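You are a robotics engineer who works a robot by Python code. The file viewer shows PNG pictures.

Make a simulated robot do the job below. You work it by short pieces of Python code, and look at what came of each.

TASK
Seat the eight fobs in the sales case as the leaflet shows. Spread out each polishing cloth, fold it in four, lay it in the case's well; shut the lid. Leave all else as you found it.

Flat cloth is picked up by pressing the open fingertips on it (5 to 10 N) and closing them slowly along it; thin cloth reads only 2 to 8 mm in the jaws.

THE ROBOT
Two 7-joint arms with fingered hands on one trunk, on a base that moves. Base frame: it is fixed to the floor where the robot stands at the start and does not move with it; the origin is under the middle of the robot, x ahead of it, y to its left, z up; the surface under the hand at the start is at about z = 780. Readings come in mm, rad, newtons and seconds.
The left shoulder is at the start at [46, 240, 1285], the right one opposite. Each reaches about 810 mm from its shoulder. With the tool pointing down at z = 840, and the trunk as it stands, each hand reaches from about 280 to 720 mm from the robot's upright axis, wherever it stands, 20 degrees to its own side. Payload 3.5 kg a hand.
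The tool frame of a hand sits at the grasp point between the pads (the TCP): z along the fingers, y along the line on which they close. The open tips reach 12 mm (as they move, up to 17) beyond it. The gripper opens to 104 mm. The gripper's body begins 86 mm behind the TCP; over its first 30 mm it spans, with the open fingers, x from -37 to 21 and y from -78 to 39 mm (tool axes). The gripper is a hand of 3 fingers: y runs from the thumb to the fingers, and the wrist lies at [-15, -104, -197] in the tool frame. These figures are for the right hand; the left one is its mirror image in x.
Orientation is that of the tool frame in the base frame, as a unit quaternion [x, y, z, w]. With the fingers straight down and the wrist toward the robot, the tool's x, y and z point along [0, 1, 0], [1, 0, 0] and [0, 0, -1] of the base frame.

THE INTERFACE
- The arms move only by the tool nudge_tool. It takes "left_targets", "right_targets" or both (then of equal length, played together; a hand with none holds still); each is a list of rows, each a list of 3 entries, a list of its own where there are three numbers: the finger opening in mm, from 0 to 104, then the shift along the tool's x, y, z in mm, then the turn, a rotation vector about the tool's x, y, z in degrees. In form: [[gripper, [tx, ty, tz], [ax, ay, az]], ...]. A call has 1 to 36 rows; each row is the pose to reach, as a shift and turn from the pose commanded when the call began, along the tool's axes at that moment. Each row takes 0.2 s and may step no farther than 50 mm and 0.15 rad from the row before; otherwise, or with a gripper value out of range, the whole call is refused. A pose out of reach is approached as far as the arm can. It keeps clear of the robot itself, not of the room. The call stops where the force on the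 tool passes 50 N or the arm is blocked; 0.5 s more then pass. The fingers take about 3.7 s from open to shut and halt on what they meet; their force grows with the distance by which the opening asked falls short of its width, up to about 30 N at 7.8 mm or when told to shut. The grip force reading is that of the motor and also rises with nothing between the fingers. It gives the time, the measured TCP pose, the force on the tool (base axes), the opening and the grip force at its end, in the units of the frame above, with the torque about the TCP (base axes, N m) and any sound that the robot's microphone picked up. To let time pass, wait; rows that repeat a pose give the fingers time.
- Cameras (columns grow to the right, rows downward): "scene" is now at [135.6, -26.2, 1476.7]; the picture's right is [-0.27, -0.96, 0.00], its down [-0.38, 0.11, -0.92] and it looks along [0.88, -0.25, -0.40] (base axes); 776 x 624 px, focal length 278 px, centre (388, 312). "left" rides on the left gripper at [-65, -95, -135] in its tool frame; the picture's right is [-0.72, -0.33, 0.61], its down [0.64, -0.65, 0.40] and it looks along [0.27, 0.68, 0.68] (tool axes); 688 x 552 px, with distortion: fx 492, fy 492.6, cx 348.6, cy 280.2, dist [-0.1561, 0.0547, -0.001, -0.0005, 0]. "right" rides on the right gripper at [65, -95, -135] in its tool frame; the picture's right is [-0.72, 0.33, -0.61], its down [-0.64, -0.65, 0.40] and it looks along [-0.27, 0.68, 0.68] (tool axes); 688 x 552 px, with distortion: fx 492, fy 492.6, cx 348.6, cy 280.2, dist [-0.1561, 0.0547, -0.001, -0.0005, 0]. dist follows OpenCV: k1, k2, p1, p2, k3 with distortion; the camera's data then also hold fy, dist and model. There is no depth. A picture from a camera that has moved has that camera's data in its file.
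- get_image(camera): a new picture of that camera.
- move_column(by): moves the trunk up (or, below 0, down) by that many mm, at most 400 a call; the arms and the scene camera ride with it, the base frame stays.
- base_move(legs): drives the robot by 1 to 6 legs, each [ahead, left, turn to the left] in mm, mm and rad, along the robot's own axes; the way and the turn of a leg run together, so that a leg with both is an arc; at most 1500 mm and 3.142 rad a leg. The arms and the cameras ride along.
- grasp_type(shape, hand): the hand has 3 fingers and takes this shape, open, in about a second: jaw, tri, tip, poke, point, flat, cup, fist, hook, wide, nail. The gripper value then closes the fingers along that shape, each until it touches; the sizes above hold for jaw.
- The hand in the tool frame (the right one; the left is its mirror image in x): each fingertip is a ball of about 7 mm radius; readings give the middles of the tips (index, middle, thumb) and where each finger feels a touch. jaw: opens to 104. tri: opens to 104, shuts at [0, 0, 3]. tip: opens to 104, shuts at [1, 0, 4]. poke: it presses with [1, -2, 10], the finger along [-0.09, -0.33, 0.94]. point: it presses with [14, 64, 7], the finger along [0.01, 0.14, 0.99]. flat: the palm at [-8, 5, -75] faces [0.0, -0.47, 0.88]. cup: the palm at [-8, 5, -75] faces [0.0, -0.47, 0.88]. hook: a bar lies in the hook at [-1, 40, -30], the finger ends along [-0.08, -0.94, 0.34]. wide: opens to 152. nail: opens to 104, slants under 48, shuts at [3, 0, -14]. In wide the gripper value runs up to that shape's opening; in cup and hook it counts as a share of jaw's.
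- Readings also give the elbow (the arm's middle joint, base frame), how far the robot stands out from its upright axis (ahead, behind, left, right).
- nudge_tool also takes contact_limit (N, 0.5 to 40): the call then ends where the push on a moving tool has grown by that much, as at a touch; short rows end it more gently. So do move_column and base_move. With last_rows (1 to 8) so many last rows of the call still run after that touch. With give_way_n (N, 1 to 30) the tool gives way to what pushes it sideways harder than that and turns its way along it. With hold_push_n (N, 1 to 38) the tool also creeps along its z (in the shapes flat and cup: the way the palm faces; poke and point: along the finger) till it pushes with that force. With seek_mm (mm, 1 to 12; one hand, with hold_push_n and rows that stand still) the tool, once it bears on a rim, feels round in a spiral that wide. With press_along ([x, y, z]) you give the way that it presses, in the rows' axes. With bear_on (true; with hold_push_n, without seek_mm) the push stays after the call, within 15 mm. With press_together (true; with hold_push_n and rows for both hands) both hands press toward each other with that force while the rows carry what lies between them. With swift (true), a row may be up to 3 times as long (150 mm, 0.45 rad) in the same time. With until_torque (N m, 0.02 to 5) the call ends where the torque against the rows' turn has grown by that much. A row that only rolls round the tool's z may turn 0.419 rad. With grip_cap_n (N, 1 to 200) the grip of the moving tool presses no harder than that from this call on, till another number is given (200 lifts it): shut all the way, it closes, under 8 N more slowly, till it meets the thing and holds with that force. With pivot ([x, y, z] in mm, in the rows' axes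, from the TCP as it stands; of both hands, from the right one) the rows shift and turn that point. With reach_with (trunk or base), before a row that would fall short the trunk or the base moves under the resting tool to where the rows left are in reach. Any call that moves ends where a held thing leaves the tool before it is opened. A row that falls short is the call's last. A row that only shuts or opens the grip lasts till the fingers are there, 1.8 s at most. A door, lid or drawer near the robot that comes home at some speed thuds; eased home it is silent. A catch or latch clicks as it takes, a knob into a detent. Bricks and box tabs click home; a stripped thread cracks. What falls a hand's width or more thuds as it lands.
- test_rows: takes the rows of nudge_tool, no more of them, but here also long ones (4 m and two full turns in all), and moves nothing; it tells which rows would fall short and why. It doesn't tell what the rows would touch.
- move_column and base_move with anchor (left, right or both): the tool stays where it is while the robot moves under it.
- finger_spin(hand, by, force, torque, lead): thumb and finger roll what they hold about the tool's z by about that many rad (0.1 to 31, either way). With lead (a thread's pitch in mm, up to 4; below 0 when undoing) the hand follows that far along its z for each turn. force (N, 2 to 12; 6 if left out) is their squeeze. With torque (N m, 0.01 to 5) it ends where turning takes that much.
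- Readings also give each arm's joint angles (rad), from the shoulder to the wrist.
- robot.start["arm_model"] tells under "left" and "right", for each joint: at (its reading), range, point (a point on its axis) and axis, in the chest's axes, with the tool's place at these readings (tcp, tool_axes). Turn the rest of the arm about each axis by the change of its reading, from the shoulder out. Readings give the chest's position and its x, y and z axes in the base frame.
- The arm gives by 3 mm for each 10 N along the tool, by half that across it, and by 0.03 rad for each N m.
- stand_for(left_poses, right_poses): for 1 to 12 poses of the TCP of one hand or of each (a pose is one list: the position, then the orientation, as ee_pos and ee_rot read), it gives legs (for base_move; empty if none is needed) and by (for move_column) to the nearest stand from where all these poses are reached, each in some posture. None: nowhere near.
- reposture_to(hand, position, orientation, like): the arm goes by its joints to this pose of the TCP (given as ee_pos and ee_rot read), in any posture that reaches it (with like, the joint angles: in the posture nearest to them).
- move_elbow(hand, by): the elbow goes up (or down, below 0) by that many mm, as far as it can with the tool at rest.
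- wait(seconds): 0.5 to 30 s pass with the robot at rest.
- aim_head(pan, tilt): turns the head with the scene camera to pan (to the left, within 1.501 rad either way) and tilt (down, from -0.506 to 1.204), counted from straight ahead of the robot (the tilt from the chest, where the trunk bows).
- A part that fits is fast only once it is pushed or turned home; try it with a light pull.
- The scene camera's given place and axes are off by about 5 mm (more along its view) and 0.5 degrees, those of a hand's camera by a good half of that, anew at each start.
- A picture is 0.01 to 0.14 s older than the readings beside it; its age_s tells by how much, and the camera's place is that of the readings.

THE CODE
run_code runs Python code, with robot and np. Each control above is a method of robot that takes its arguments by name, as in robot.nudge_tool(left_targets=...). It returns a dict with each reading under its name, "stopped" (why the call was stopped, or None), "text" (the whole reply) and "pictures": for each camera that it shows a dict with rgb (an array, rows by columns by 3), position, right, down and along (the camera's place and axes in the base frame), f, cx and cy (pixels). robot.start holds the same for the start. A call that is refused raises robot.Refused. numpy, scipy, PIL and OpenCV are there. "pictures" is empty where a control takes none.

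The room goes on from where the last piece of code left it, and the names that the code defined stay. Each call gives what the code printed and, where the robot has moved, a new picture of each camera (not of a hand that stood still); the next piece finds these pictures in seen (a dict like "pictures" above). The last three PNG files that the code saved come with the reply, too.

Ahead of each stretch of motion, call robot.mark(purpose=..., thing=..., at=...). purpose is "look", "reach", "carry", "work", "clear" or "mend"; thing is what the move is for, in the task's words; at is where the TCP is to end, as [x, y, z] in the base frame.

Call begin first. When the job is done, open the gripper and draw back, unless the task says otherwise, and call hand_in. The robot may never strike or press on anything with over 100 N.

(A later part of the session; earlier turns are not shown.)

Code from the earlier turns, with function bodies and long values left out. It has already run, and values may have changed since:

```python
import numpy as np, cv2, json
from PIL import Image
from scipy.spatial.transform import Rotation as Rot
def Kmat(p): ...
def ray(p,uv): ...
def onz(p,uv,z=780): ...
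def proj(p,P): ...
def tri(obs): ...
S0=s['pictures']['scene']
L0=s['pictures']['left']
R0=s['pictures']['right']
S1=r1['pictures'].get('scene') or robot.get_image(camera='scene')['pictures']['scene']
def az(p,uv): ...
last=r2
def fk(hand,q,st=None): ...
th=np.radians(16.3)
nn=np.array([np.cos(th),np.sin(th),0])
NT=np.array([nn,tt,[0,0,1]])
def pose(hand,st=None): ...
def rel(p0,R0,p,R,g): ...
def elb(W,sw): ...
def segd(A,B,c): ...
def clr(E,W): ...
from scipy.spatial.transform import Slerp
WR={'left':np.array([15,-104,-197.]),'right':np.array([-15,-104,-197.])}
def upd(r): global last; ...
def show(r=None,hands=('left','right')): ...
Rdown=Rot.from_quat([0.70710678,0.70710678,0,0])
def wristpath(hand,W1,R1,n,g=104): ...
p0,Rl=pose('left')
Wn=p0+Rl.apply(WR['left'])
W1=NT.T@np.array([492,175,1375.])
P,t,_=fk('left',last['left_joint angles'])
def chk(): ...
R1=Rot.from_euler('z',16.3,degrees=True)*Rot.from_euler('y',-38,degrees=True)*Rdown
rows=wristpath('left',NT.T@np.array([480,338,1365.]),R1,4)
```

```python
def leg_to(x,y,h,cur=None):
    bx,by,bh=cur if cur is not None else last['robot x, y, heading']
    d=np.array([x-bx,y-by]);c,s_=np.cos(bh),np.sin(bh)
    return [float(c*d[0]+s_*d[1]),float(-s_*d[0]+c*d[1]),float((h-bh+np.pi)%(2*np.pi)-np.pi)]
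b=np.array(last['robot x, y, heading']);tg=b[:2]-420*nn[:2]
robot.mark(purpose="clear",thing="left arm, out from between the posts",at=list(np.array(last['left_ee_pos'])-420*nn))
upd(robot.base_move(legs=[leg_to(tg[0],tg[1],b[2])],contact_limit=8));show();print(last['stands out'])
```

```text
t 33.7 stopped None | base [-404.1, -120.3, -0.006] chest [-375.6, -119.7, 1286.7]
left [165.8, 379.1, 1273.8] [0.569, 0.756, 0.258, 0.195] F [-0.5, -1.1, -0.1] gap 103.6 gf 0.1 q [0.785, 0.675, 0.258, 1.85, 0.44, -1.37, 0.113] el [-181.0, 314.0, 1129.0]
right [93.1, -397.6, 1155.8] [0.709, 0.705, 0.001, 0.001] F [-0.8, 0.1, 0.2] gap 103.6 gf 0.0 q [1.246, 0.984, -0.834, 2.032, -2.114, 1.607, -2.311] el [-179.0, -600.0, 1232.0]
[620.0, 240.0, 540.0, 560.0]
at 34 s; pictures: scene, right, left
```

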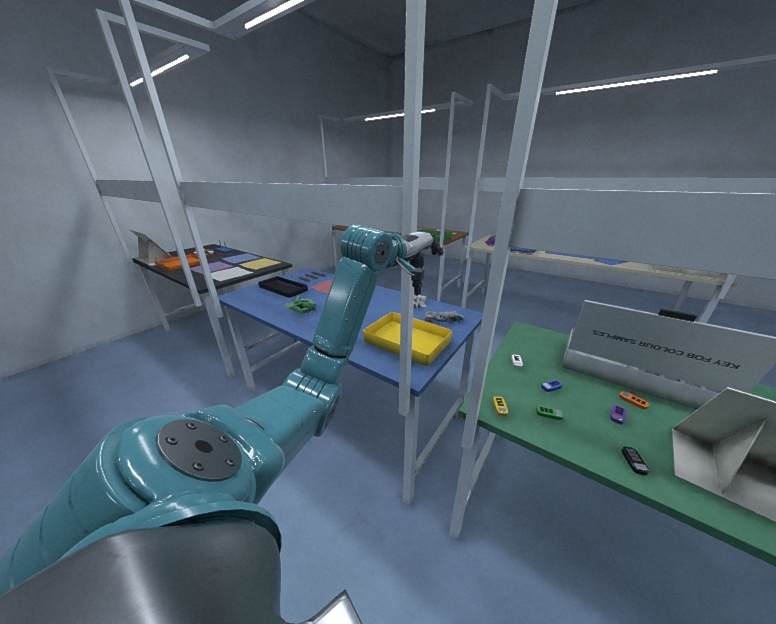

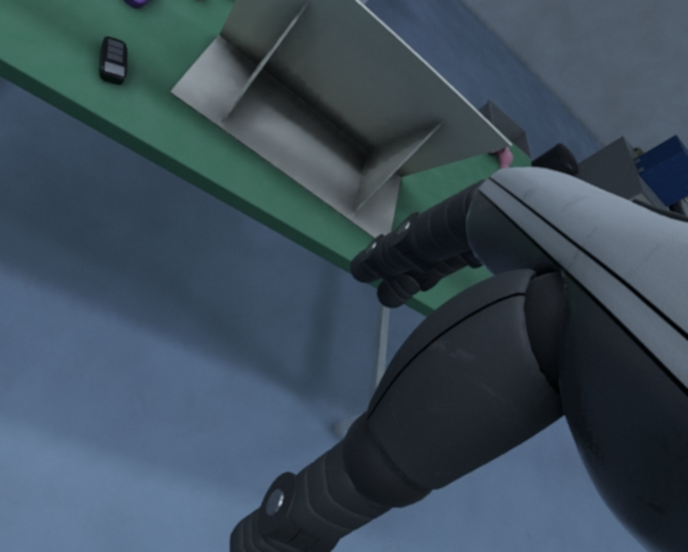

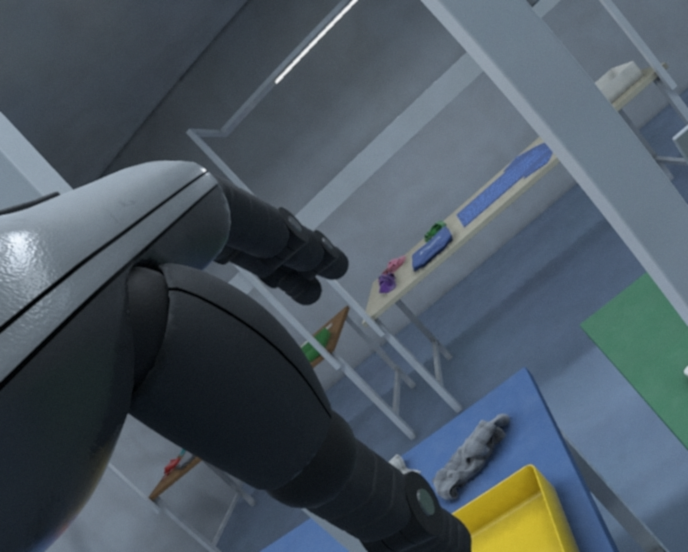

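```python
def mkrows(hand,wps,g0=None,step=45.,astep=0.14,st=None,start=None,minn=1):
    """wps: list of (pos,Rot,grip[,step]); straight segments"""
    st=st or last
    p0,R0=start if start is not None else cmdpose(hand,st)
    p,R=p0,R0;g=GRIP[hand] if g0 is None else g0;rows=[]
    for w in wps:
        p1=np.array(w[0],float);R1=w[1] if w[1] is not None else R;g1=w[2] if w[2] is not None else g
        stp=w[3] if len(w)>3 else step
        n=int(max(minn,np.ceil(np.linalg.norm(p1-p)/stp-1e-6),np.ceil((R.inv()*R1).magnitude()/astep)))
        sl=Slerp([0,1],Rot.concatenate([R,R1]))
        for k in range(1,n+1):
            u=k/n;rows.append(rel(p0,R0,p+(p1-p)*u,sl(u),g1))
        p,R,g=p1,R1,g1
    return rows
def cmdpose(hand,st=None): return pose(hand,st)
GRIP={'left':104,'right':104}
def go(hand,wps,step=45.,astep=0.14,quiet=False,**kw):
    rows=mkrows(hand,wps,step=step,astep=astep)
    r=upd(robot.nudge_tool(**{hand+'_targets':rows},**kw));GRIP[hand]=rows[-1][0]
    if not quiet: show(hands=[hand])
    return r
def rob(x,y,z,st=None):
    bx,by,h=(st or last)['robot x, y, heading'];c,s_=np.cos(h),np.sin(h)
    return np.array([bx+c*x-s_*y,by+s_*x+c*y,z])
Rz=lambda d: Rot.from_euler('z',d,degrees=True)
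tgt=rob(470,275,1155)
robot.mark(purpose="clear",thing="left arm, in for the drive",at=list(tgt))
go('left',[(tgt,Rot.from_euler('y',-10,degrees=True)*Rdown,104)])
print(last['stands out'])
robot.mark(purpose="reach",thing="front of the bench with the sales case",at=list(NT.T@np.array([-50,-2000,1155])))
upd(robot.aim_head(pan=0.0,tilt=0.5))
def W(n,t): return (NT.T@np.array([n,t,0]))[:2]
hd=th-np.pi/2
a=W(-340,-1400)
b=last['robot x, y, heading']
legs=[[0,0,float(hd-b[2])]]
legs.append(leg_to(a[0],a[1],hd,cur=[b[0],b[1],hd]))
print(legs)
upd(robot.base_move(legs=legs));show()
```

```text
t 35.6 stopped None | base [-404.0, -120.2, -0.006] chest [-374.9, -119.5, 1286.6]
left [67.7, 152.2, 1154.9] [0.703, 0.706, 0.062, 0.061] F [-0.1, -0.5, -0.3] gap 103.6 gf 0.0 q [0.749, 0.698, -0.218, 2.293, 0.66, -1.873, 0.616] el [-184.0, 309.0, 1119.0]
  >> left joints allow a turn about the tool's z of: [3.84, -1.92]
[570.0, 240.0, 500.0, 560.0]
[[0, 0, -1.2803076587198208], [1398.0207543085808, 81.49747637025399, 0.0]]
t 47.3 stopped None | base [79.4, -1420.4, -1.28] chest [84.6, -1445.0, 1286.7]
left [473.2, -1790.1, 1155.2] [0.985, 0.148, 0.012, 0.086] F [-0.4, -0.1, 0.1] gap 103.6 gf 0.1 q [0.747, 0.696, -0.215, 2.292, 0.66, -1.871, 0.614] el [550.0, -1504.0, 1119.0]
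right [-45.2, -1974.1, 1156.0] [0.99, 0.144, 0.0, 0.002] F [0.1, 0.4, 0.0] gap 103.6 gf 0.0 q [1.246, 0.984, -0.834, 2.032, -2.114, 1.607, -2.311] el [-319.0, -1773.0, 1232.0]
at 47 s; pictures: scene, right, left
```

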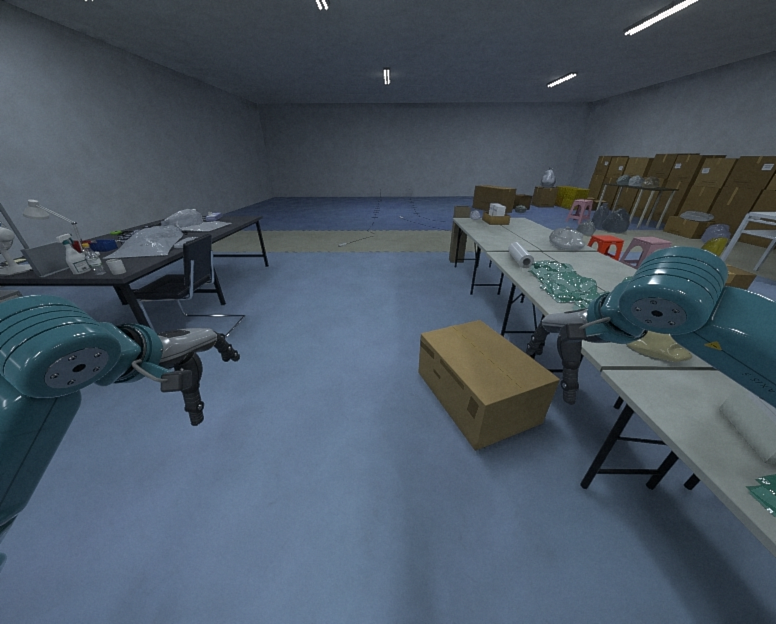

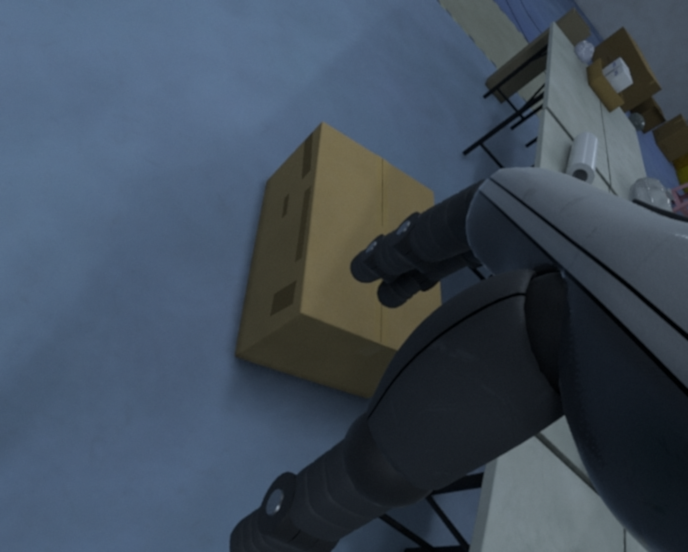

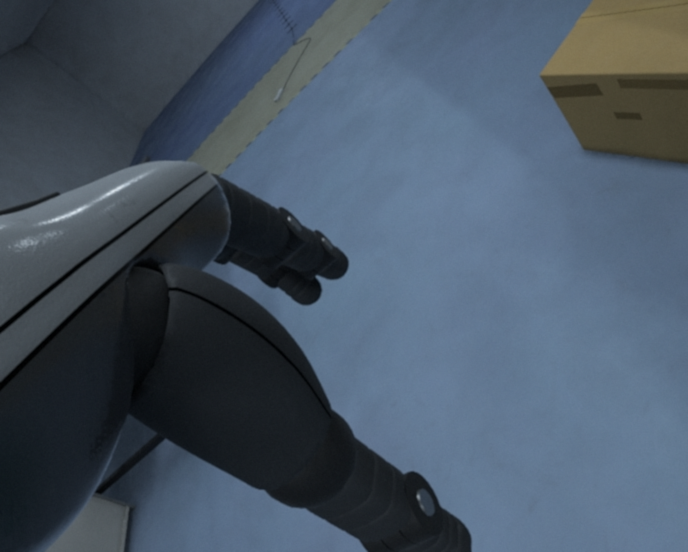

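```python
upd(robot.base_move(legs=[[920,0,float(np.pi/2)]]));show(hands=[])
b=last['robot x, y, heading'];print(NT@np.r_[b[:2],0],b[2]-th)
```

```text
t 52.3 stopped None | base [814.3, -1821.2, 0.303] chest [839.2, -1810.2, 1286.7]
  >> cut short: leg 1
[  270.4 -1976.5     0. ] 0.018511331924924268
at 52 s; pictures: scene, right, left
```

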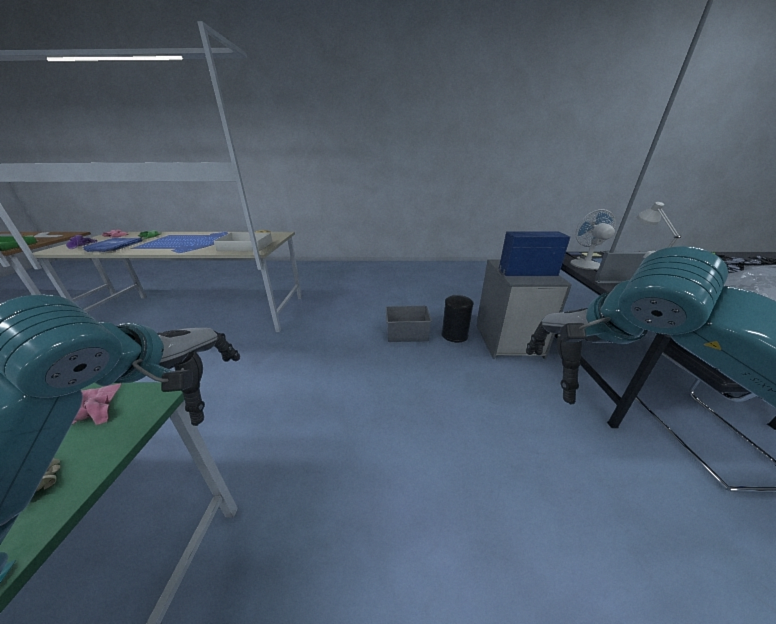

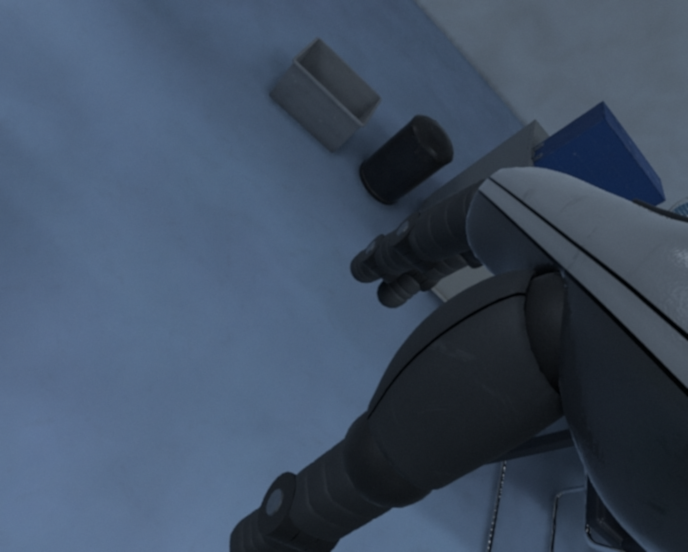

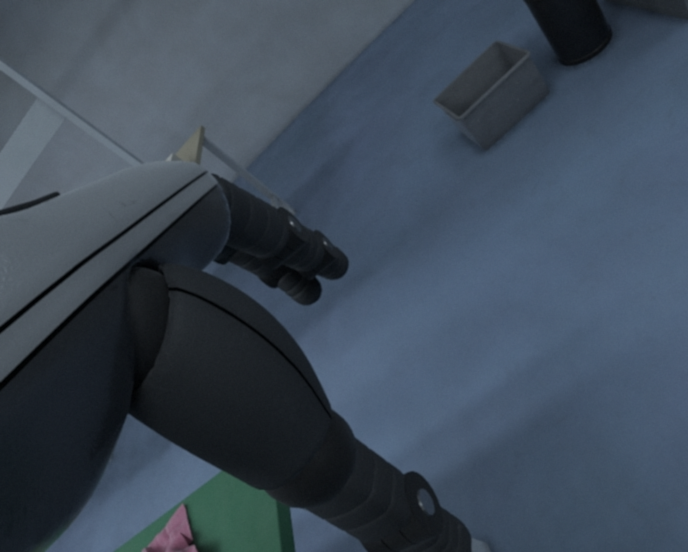

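```python
S4=seen['scene']
print(onz(S4,[(278,331),(230,515),(389,341),(430,341),(497,357),(613,427)],0)@NT.T)
print(onz(S4,[(183,392),(0,606),(255,256),(40,255)],780)@NT.T)
```

```text
[[ 2704.1  -863.5    -0. ]
 [ 1093.3 -1217.6     0. ]
 [ 2543.7 -1956.2     0. ]
 [ 2547.9 -2336.9     0. ]
 [ 2314.5 -2878.9     0. ]
 [ 1611.1 -3371.1     0. ]]
[[ 1098.  -1268.5   780. ]
 [  583.  -1286.6   780. ]
 [ 2627.7  -849.1   780. ]
 [ 2636.    956.5   780. ]]
at 52 s; pictures: none, as the robot has not moved
```

```python
robot.mark(purpose="reach",thing="front of the bench with the sales case",at=list(NT.T@np.array([1200,-450,1155])))
upd(robot.base_move(legs=[[880,-10,0],[930,0,float(np.pi/2-0.0185)],[900,0,0],[0,0,float(np.pi/2)]]));show(hands=[])
b=last['robot x, y, heading'];print(NT@np.r_[b[:2],0],b[2]-th)
```

```text
t 69.5 stopped None | base [1766.0, 53.5, -2.827] chest [1741.0, 44.1, 1286.6]
  >> cut short: leg 2
[1710.  -444.3    0. ] -3.1114886680750757
at 69 s; pictures: scene, right, left
```

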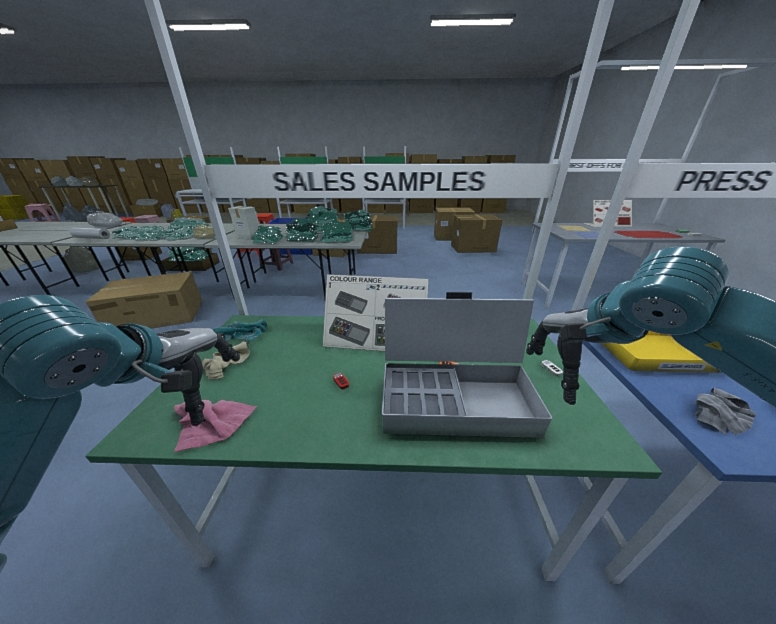

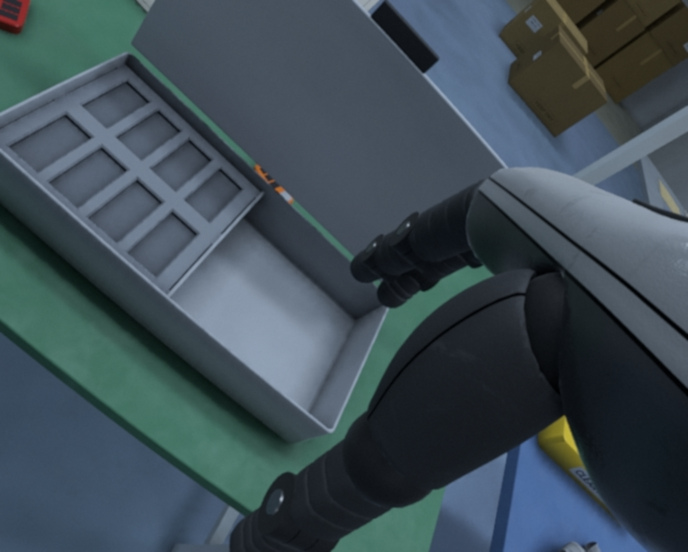

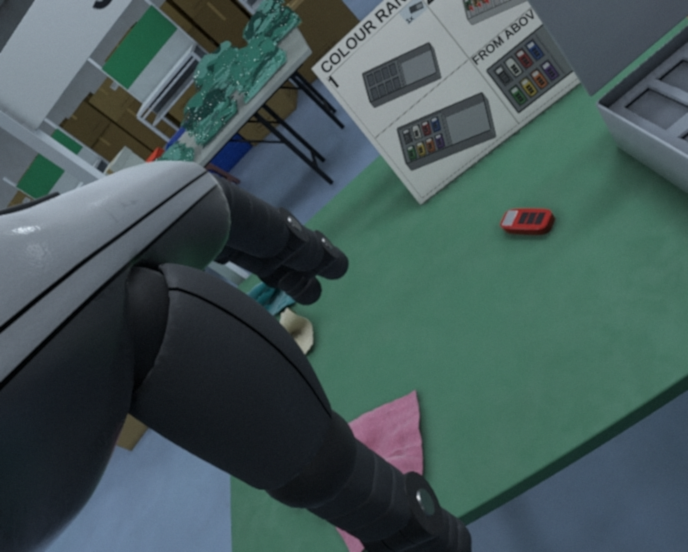

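```python
S5=seen['scene'];L5=seen['left'];R5=seen['right']
def crop(p,box,k,name,rot=0):
    im=Image.fromarray(p['rgb']).crop(box);im=im.resize((int(im.width*k),int(im.height*k)),Image.BICUBIC)
    if rot: im=im.rotate(rot,expand=True,resample=Image.BICUBIC)
    im.save(name)
crop(L5,(300,0,600,220),5,'a.png',rot=-35)
crop(S5,(300,260,600,450),5,'b.png')
print(onz(S5,[(87,457),(661,473),(240,316),(578,322)],780)@NT.T)
```

```text
[[ 1132.3 -1257.5   780. ]
 [ 1134.9   224.4   780. ]
 [  371.8 -1229.1   780. ]
 [  385.4   442.9   780. ]]
at 69 s; pictures: a.png, b.png
```

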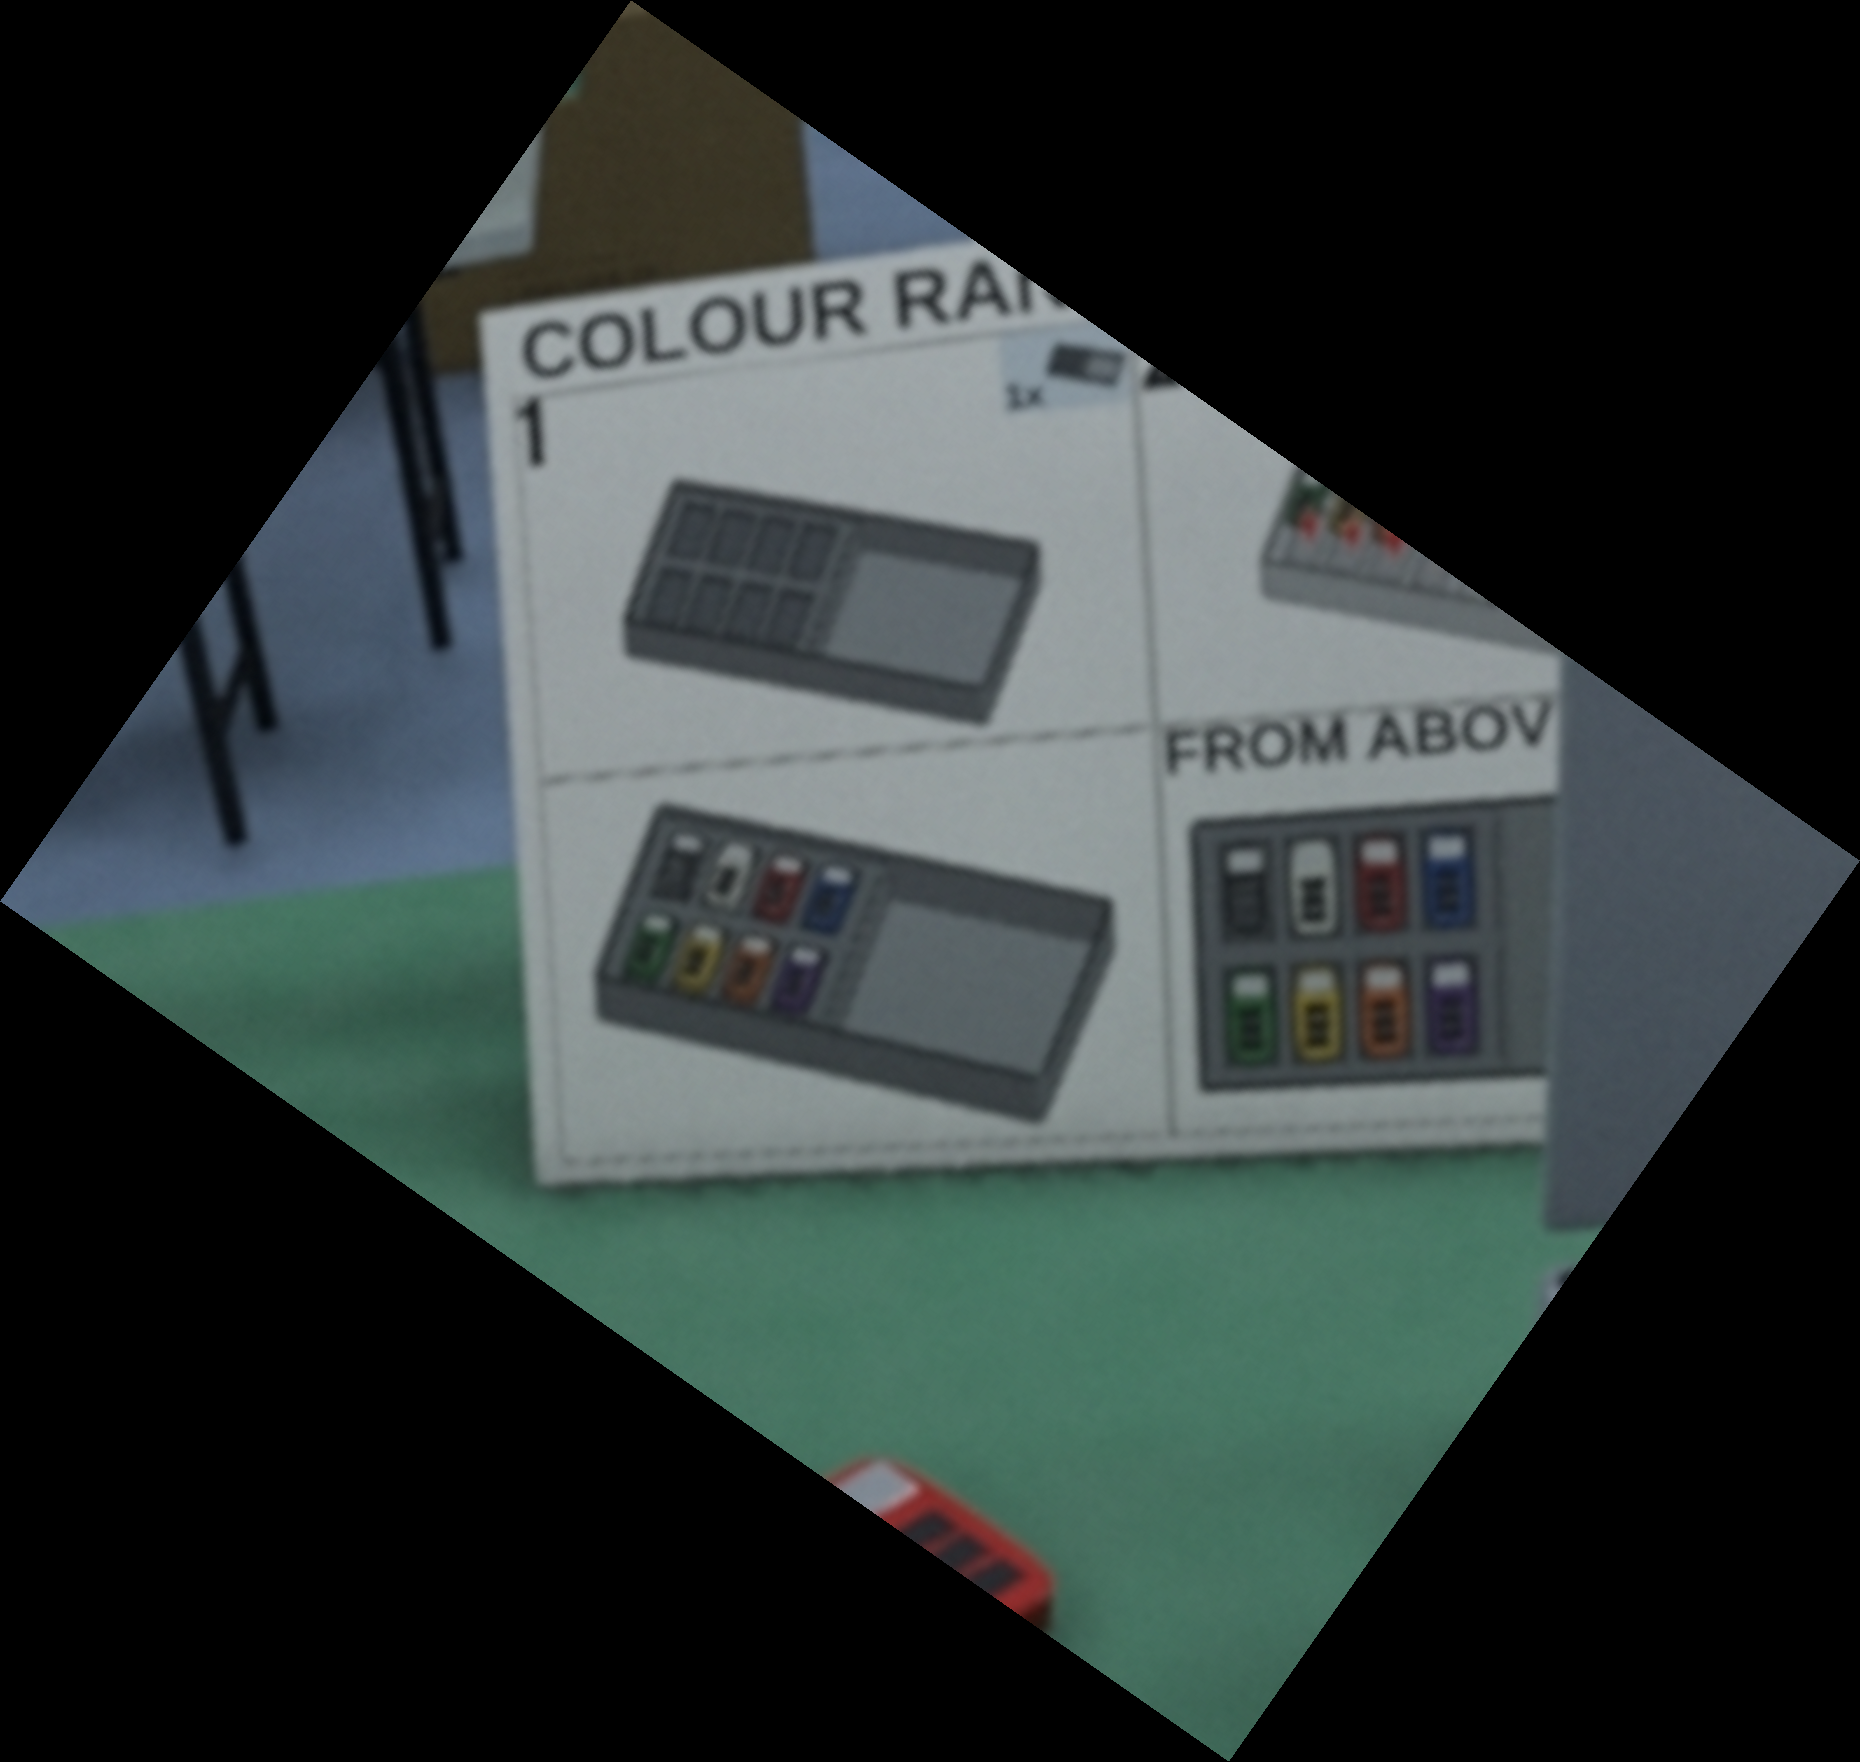

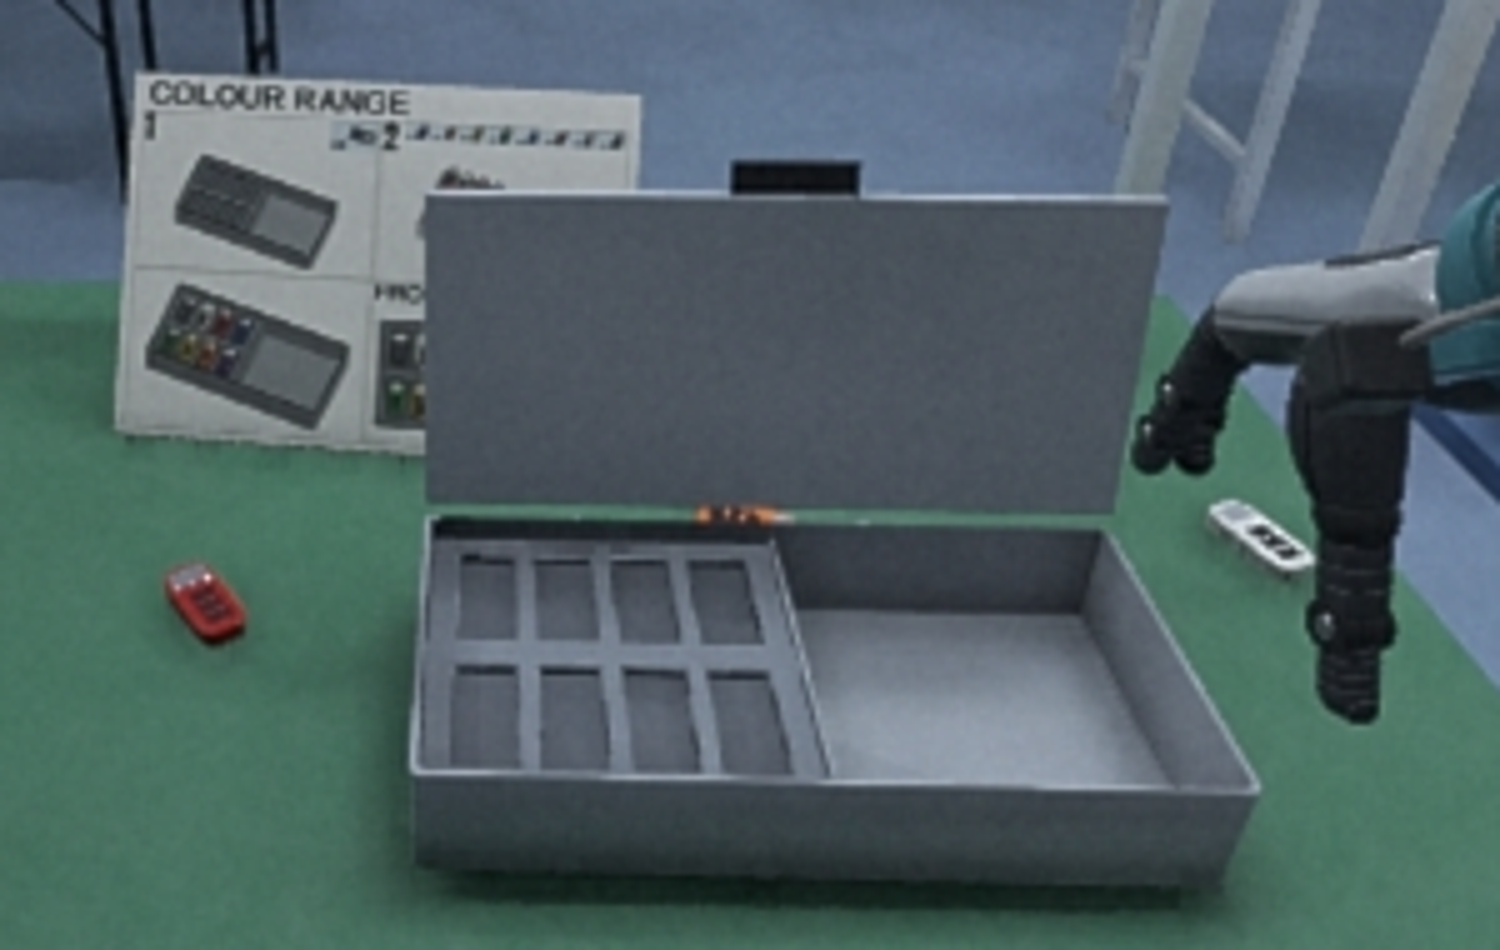

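```python
O=1133.5*nn; RW=Rot.from_euler('z',th+np.pi)   # work frame: X into the bench, Y to my left
def toW(p): return RW.inv().apply(np.array(p,float)-O)
def toB(p): return RW.apply(np.array(p,float))+O
def triW(obs):
    X,e=tri(obs);return toW(X).round(1),e
print('rim BL',triW([(S5,(385.5,363.5)),(R5,(128,55)),(L5,(597,103))]))
print('rim FR',triW([(S5,(551.5,418)),(R5,(331,431))]))
print('rim BR',triW([(S5,(521,366)),(R5,(387,307))]))
print('lid BL',triW([(S5,(385.3,360.3)),(R5,(132,43)),(L5,(591,96))]))
print('foot FR',triW([(S5,(544,437)),(R5,(290,442))]))
print('red',triW([(S5,(341,380)),(L5,(528,219))]))
print('leaflet BL',triW([(S5,(323,346)),(L5,(420,204))]),'TL',triW([(S5,(327,274.5)),(L5,(312,68))]))
print('lid top R',triW([(S5,(533.5,299.5)),(S0,(225,374)),(L0,(365,121))]))
print('lid top L',triW([(S5,(385.3,299)),(R0,(404,57))]))
print('tab',triW([(S5,(472,292.5)),(R5,(439,58))]),triW([(S5,(446,292.5)),(R5,(384,1))]))
fob0=dict(orange=(326.5,433),white=(180,497),blue=(245.5,496),red=(411.5,376),black=(365,519),green=(262,554),purple=(325,467))
for k,v in fob0.items(): print(k,toW(onz(S0,v,797)))
print('yellow',toW(onz(S1,(486,497),797)))
print('white now',toW(onz(S5,(552,367.5),797)),'red now',toW(onz(S5,(341,380),797)))
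print('robot',toW(np.r_[last['robot x, y, heading'][:2],0]))
for k,v in dict(pink=(215,420),cream=(225,357),teal=(240,328),leafR=(428,279)).items(): print(k,toW(onz(S5,v,790)))
print('stand',toW(onz(S0,[(393,495),(512,434),(365,440)],780)))
```

```text
rim BL (array([297.7, 473. , 862. ]), [7.6, 4.1, 3.6])
rim FR (array([ 67.1,  38.4, 887.8]), [4.6, 4.6])
rim BR (array([257.7,  39.6, 893. ]), [9.8, 9.8])
lid BL (array([299.1, 474.8, 876.4]), [5.7, 2.0, 4.1])
foot FR (array([ 64.5,  41.5, 817.7]), [3.3, 3.3])
red (array([268.2, 627.6, 813.7]), [4.6, 4.6])
leaflet BL (array([487.1, 740.8, 795.8]), [4.3, 4.3]) TL (array([ 628.7,  726.3, 1054. ]), [4.8, 4.8])
lid top R (array([ 346.4,   22.3, 1089.3]), [2.9, 7.0, 4.4])
lid top L (array([ 339.7,  478.5, 1089.9]), [0.3, 0.3])
tab (array([ 376.9,  203.1, 1098.5]), [0.3, 0.3]) (array([ 372.8,  286.6, 1098.5]), [1.0, 1.0])
orange [372.1 241.2 797. ]
white [ 369.1 -130.2  797. ]
blue [451.1   4.8 797. ]
red [279.1 634.5 797. ]
black [651.9 227.1 797. ]
green [598.6  17.7 797. ]
purple [479.7 196.4 797. ]
yellow [ 659.7 -132.1  797. ]
white now [ 380.9 -135.2  797. ] red now [293.3 633.  797. ]
robot [-576.5  444.3    0. ]
pink [119.7 979.8 790. ]
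cream [ 418.4 1114.1  790. ]
teal [ 632.9 1161.9  790. ]
leafR [1263.9  233.8  790. ]
stand [[630.9 316.6 780. ]
 [669.5 737.  780. ]
 [444.5 335.8 780. ]]
at 69 s; pictures: none, as the robot has not moved
```

```python
def ori(yaw=0,pitch=0,roll=0):
    # work frame: yaw about z, pitch>0 = fingers lean forward
    return RW*Rz(yaw)*Rot.from_euler('y',-pitch,degrees=True)*Rot.from_euler('x',roll,degrees=True)*Rdown
def P7(p,R): return [float(x) for x in toB(p)]+[float(x) for x in R.as_quat()]
def endof(legs,cur=None):
    x,y,h=cur if cur is not None else last['robot x, y, heading']
    for a,l,t in legs:
        if abs(t)<1e-6: dx,dy=a,l
        else: dx=(a*np.sin(t)-l*(1-np.cos(t)))/t;dy=(a*(1-np.cos(t))+l*np.sin(t))/t
        x+=np.cos(h)*dx-np.sin(h)*dy;y+=np.sin(h)*dx+np.cos(h)*dy;h+=t
    return toW([x,y,0])[:2],round(np.degrees((h-th)%(2*np.pi)-np.pi),1)
for nm,p in dict(black=(652,227,795),green=(599,18,795),purple=(480,196,795),yellow=(660,-132,795)).items():
    for pt in (0,30):
        x=robot.stand_for(right_poses=[P7(p,ori(0,pt))])
        print(nm,pt,x['text'].replace('\n',' | '), endof(x['legs']) if x.get('legs') else None)
```

```text
black 0 legs: [[450.0, -150.0, 0.0], [0.0, 0.0, 1.047]] | by: -100.0 (array([-122.2,  307.9]), np.float64(61.7))
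black 30 legs: [[375.0, -75.0, 0.0], [0.0, 0.0, 0.524]] | by: -200.0 (array([-199.4,  380.6]), np.float64(31.7))
green 0 legs: [[450.0, -300.0, 0.0], [0.0, 0.0, 0.524]] | by: -100.0 (array([-117.7,  158. ]), np.float64(31.7))
green 30 legs: [[375.0, -225.0, 0.0], [0.0, 0.0, 0.262]] | by: -200.0 (array([-194.9,  230.7]), np.float64(16.7))
purple 0 legs: [[450.0, 0.0, 0.0]] | by: -100.0 (array([-126.7,  457.9]), np.float64(1.7))
purple 30 legs: [[300.0, 0.0, 0.0]] | by: -300.0 (array([-276.7,  453.3]), np.float64(1.7))
yellow 0 legs: [[450.0, -375.0, 0.0], [0.0, 0.0, 1.047]] | by: -100.0 (array([-115.4,   83. ]), np.float64(61.7))
yellow 30 legs: [[375.0, -450.0, 0.0], [0.0, 0.0, 0.524]] | by: -200.0 (array([-188.2,    5.8]), np.float64(31.7))
at 69 s; pictures: scene
```

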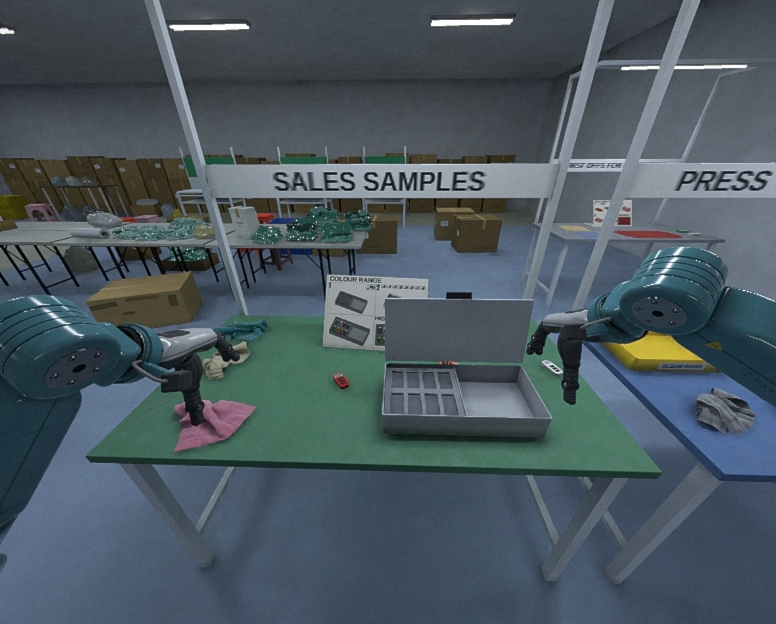

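```python
robot.mark(purpose="look",thing="sales case and the room at the bench's front",at=last['left_ee_pos'])
upd(robot.aim_head(pan=0.0,tilt=1.0))
S6=robot.get_image(camera='scene')['pictures']['scene']
L6=robot.get_image(camera='left')['pictures']['left'];R6=robot.get_image(camera='right')['pictures']['right']
print(S6['position'],S6['along'],L6['position']-L5['position'])
print(np.abs(L6['rgb'].astype(int)-L5['rgb']).mean())
```

```text
[1656.1   17.  1425.4] [-0.5 -0.2 -0.8] [-0.4  0.5  0.1]
3.0665093809684305
at 71 s; pictures: scene
```

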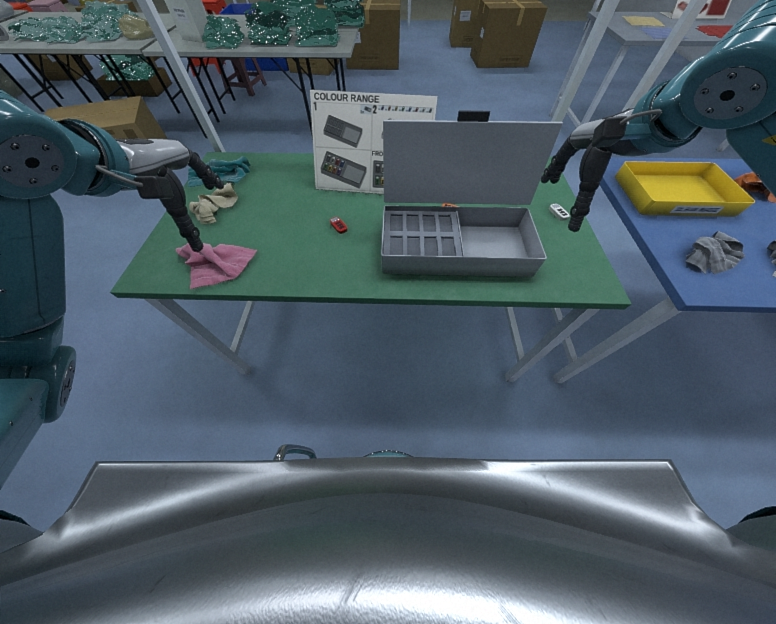

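```python
robot.mark(purpose="reach",thing="red fob",at=list(toB([286,634,1000])))
upd(robot.move_column(by=-120));show();print(last['chest axes'],last['stands out'],last['trunk travel left (down, up)'])
print(toW(last['chest position'])-toW(np.r_[last['robot x, y, heading'][:2],0]))
```

```text
t 72.8 stopped None | base [1766.1, 53.5, -2.827] chest [1710.8, 34.7, 1167.3]
left [1404.2, -351.2, 1035.6] [0.807, -0.584, -0.05, 0.069] F [-1.0, 0.6, -0.8] gap 103.6 gf 0.0 q [0.798, 0.759, -0.182, 2.409, 0.731, -1.911, 0.693] el [1680.0, -442.0, 1002.0]
right [1209.6, 163.6, 1036.3] [0.808, -0.589, -0.002, 0.002] F [-0.1, -0.3, -0.4] gap 103.6 gf 0.0 q [1.335, 1.068, -0.84, 2.162, -2.066, 1.613, -2.236] el [1390.0, 451.0, 1118.0]
[[-0.9399, -0.3014, -0.1603], [0.3054, -0.9522, 0.0], [-0.1526, -0.0489, 0.9871]] [570.0, 240.0, 520.0, 570.0] [-261.0, 493.0]
[  58.4    2.5 1167.3]
at 73 s; pictures: scene, right, left
```

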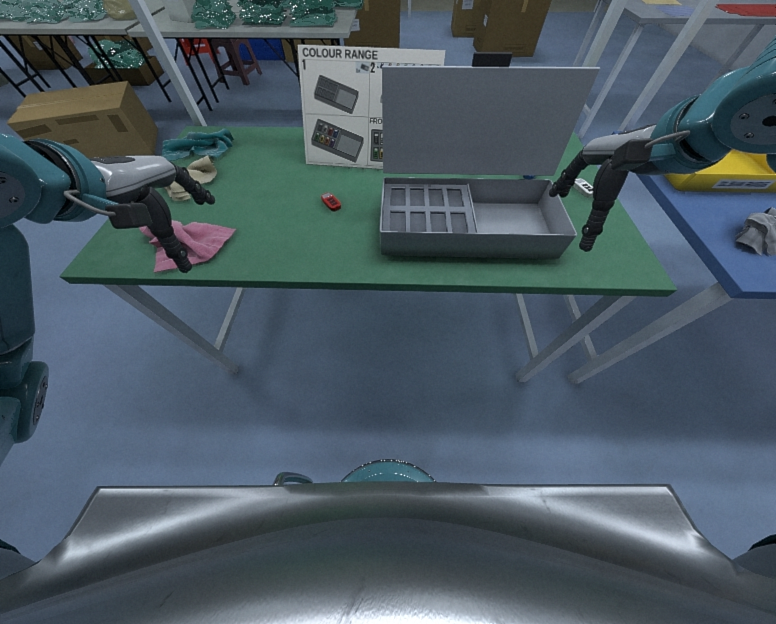

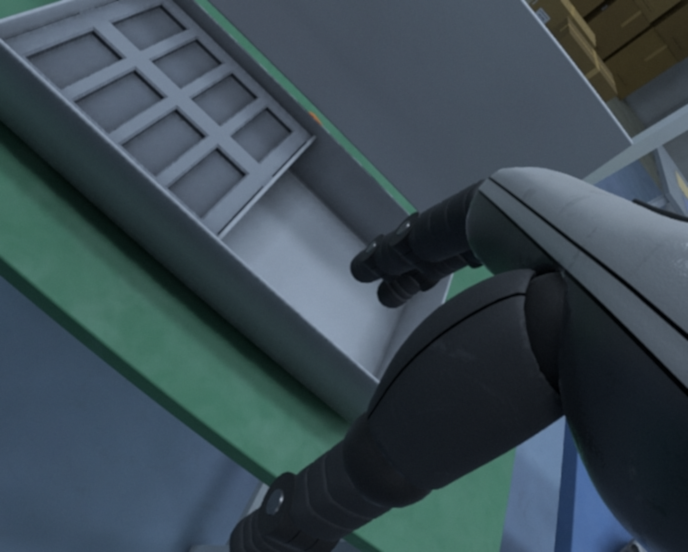

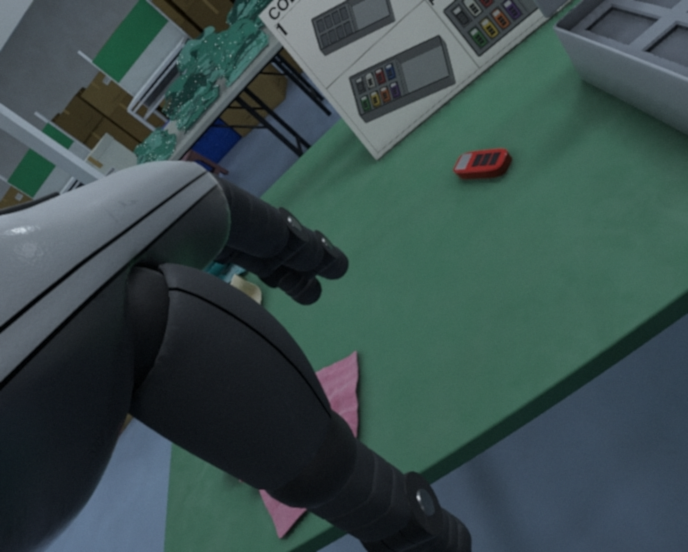

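```python
S7=seen['scene'];L7=seen['left'];R7=seen['right']
def crop(p,box,k,name,rot=0,gain=1.0,grid=True,marks=None):
    a=np.clip(p['rgb'].astype(float)*gain,0,255).astype(np.uint8)
    x0,y0,x1,y1=box
    im=cv2.resize(a[y0:y1,x0:x1],None,fx=k,fy=k,interpolation=cv2.INTER_CUBIC)
    if grid:
        st=20 if (x1-x0)>150 else 10
        for x in range(-(-x0//st)*st,x1,st):
            X=int((x-x0+.5)*k);cv2.line(im,(X,0),(X,12),(255,255,0),1);cv2.putText(im,str(x),(X-14,26),0,0.45,(255,255,0),1)
        for y in range(-(-y0//st)*st,y1,st):
            Y=int((y-y0+.5)*k);cv2.line(im,(0,Y),(12,Y),(255,255,0),1);cv2.putText(im,str(y),(14,Y+5),0,0.45,(255,255,0),1)
    if marks is not None:
        for u,v in np.array(marks).reshape(-1,2): cv2.circle(im,(int((u-x0+.5)*k),int((v-y0+.5)*k)),3,(255,0,0),-1)
    Image.fromarray(im).save(name)
crop(R7,(0,0,340,260),4,'a.png',gain=1.6)
crop(R6,(0,40,300,310),4,'b.png',gain=1.6)
crop(L7,(440,130,530,200),10,'c.png',gain=1.6)
```

```text
at 73 s; pictures: a.png, b.png, c.png
```

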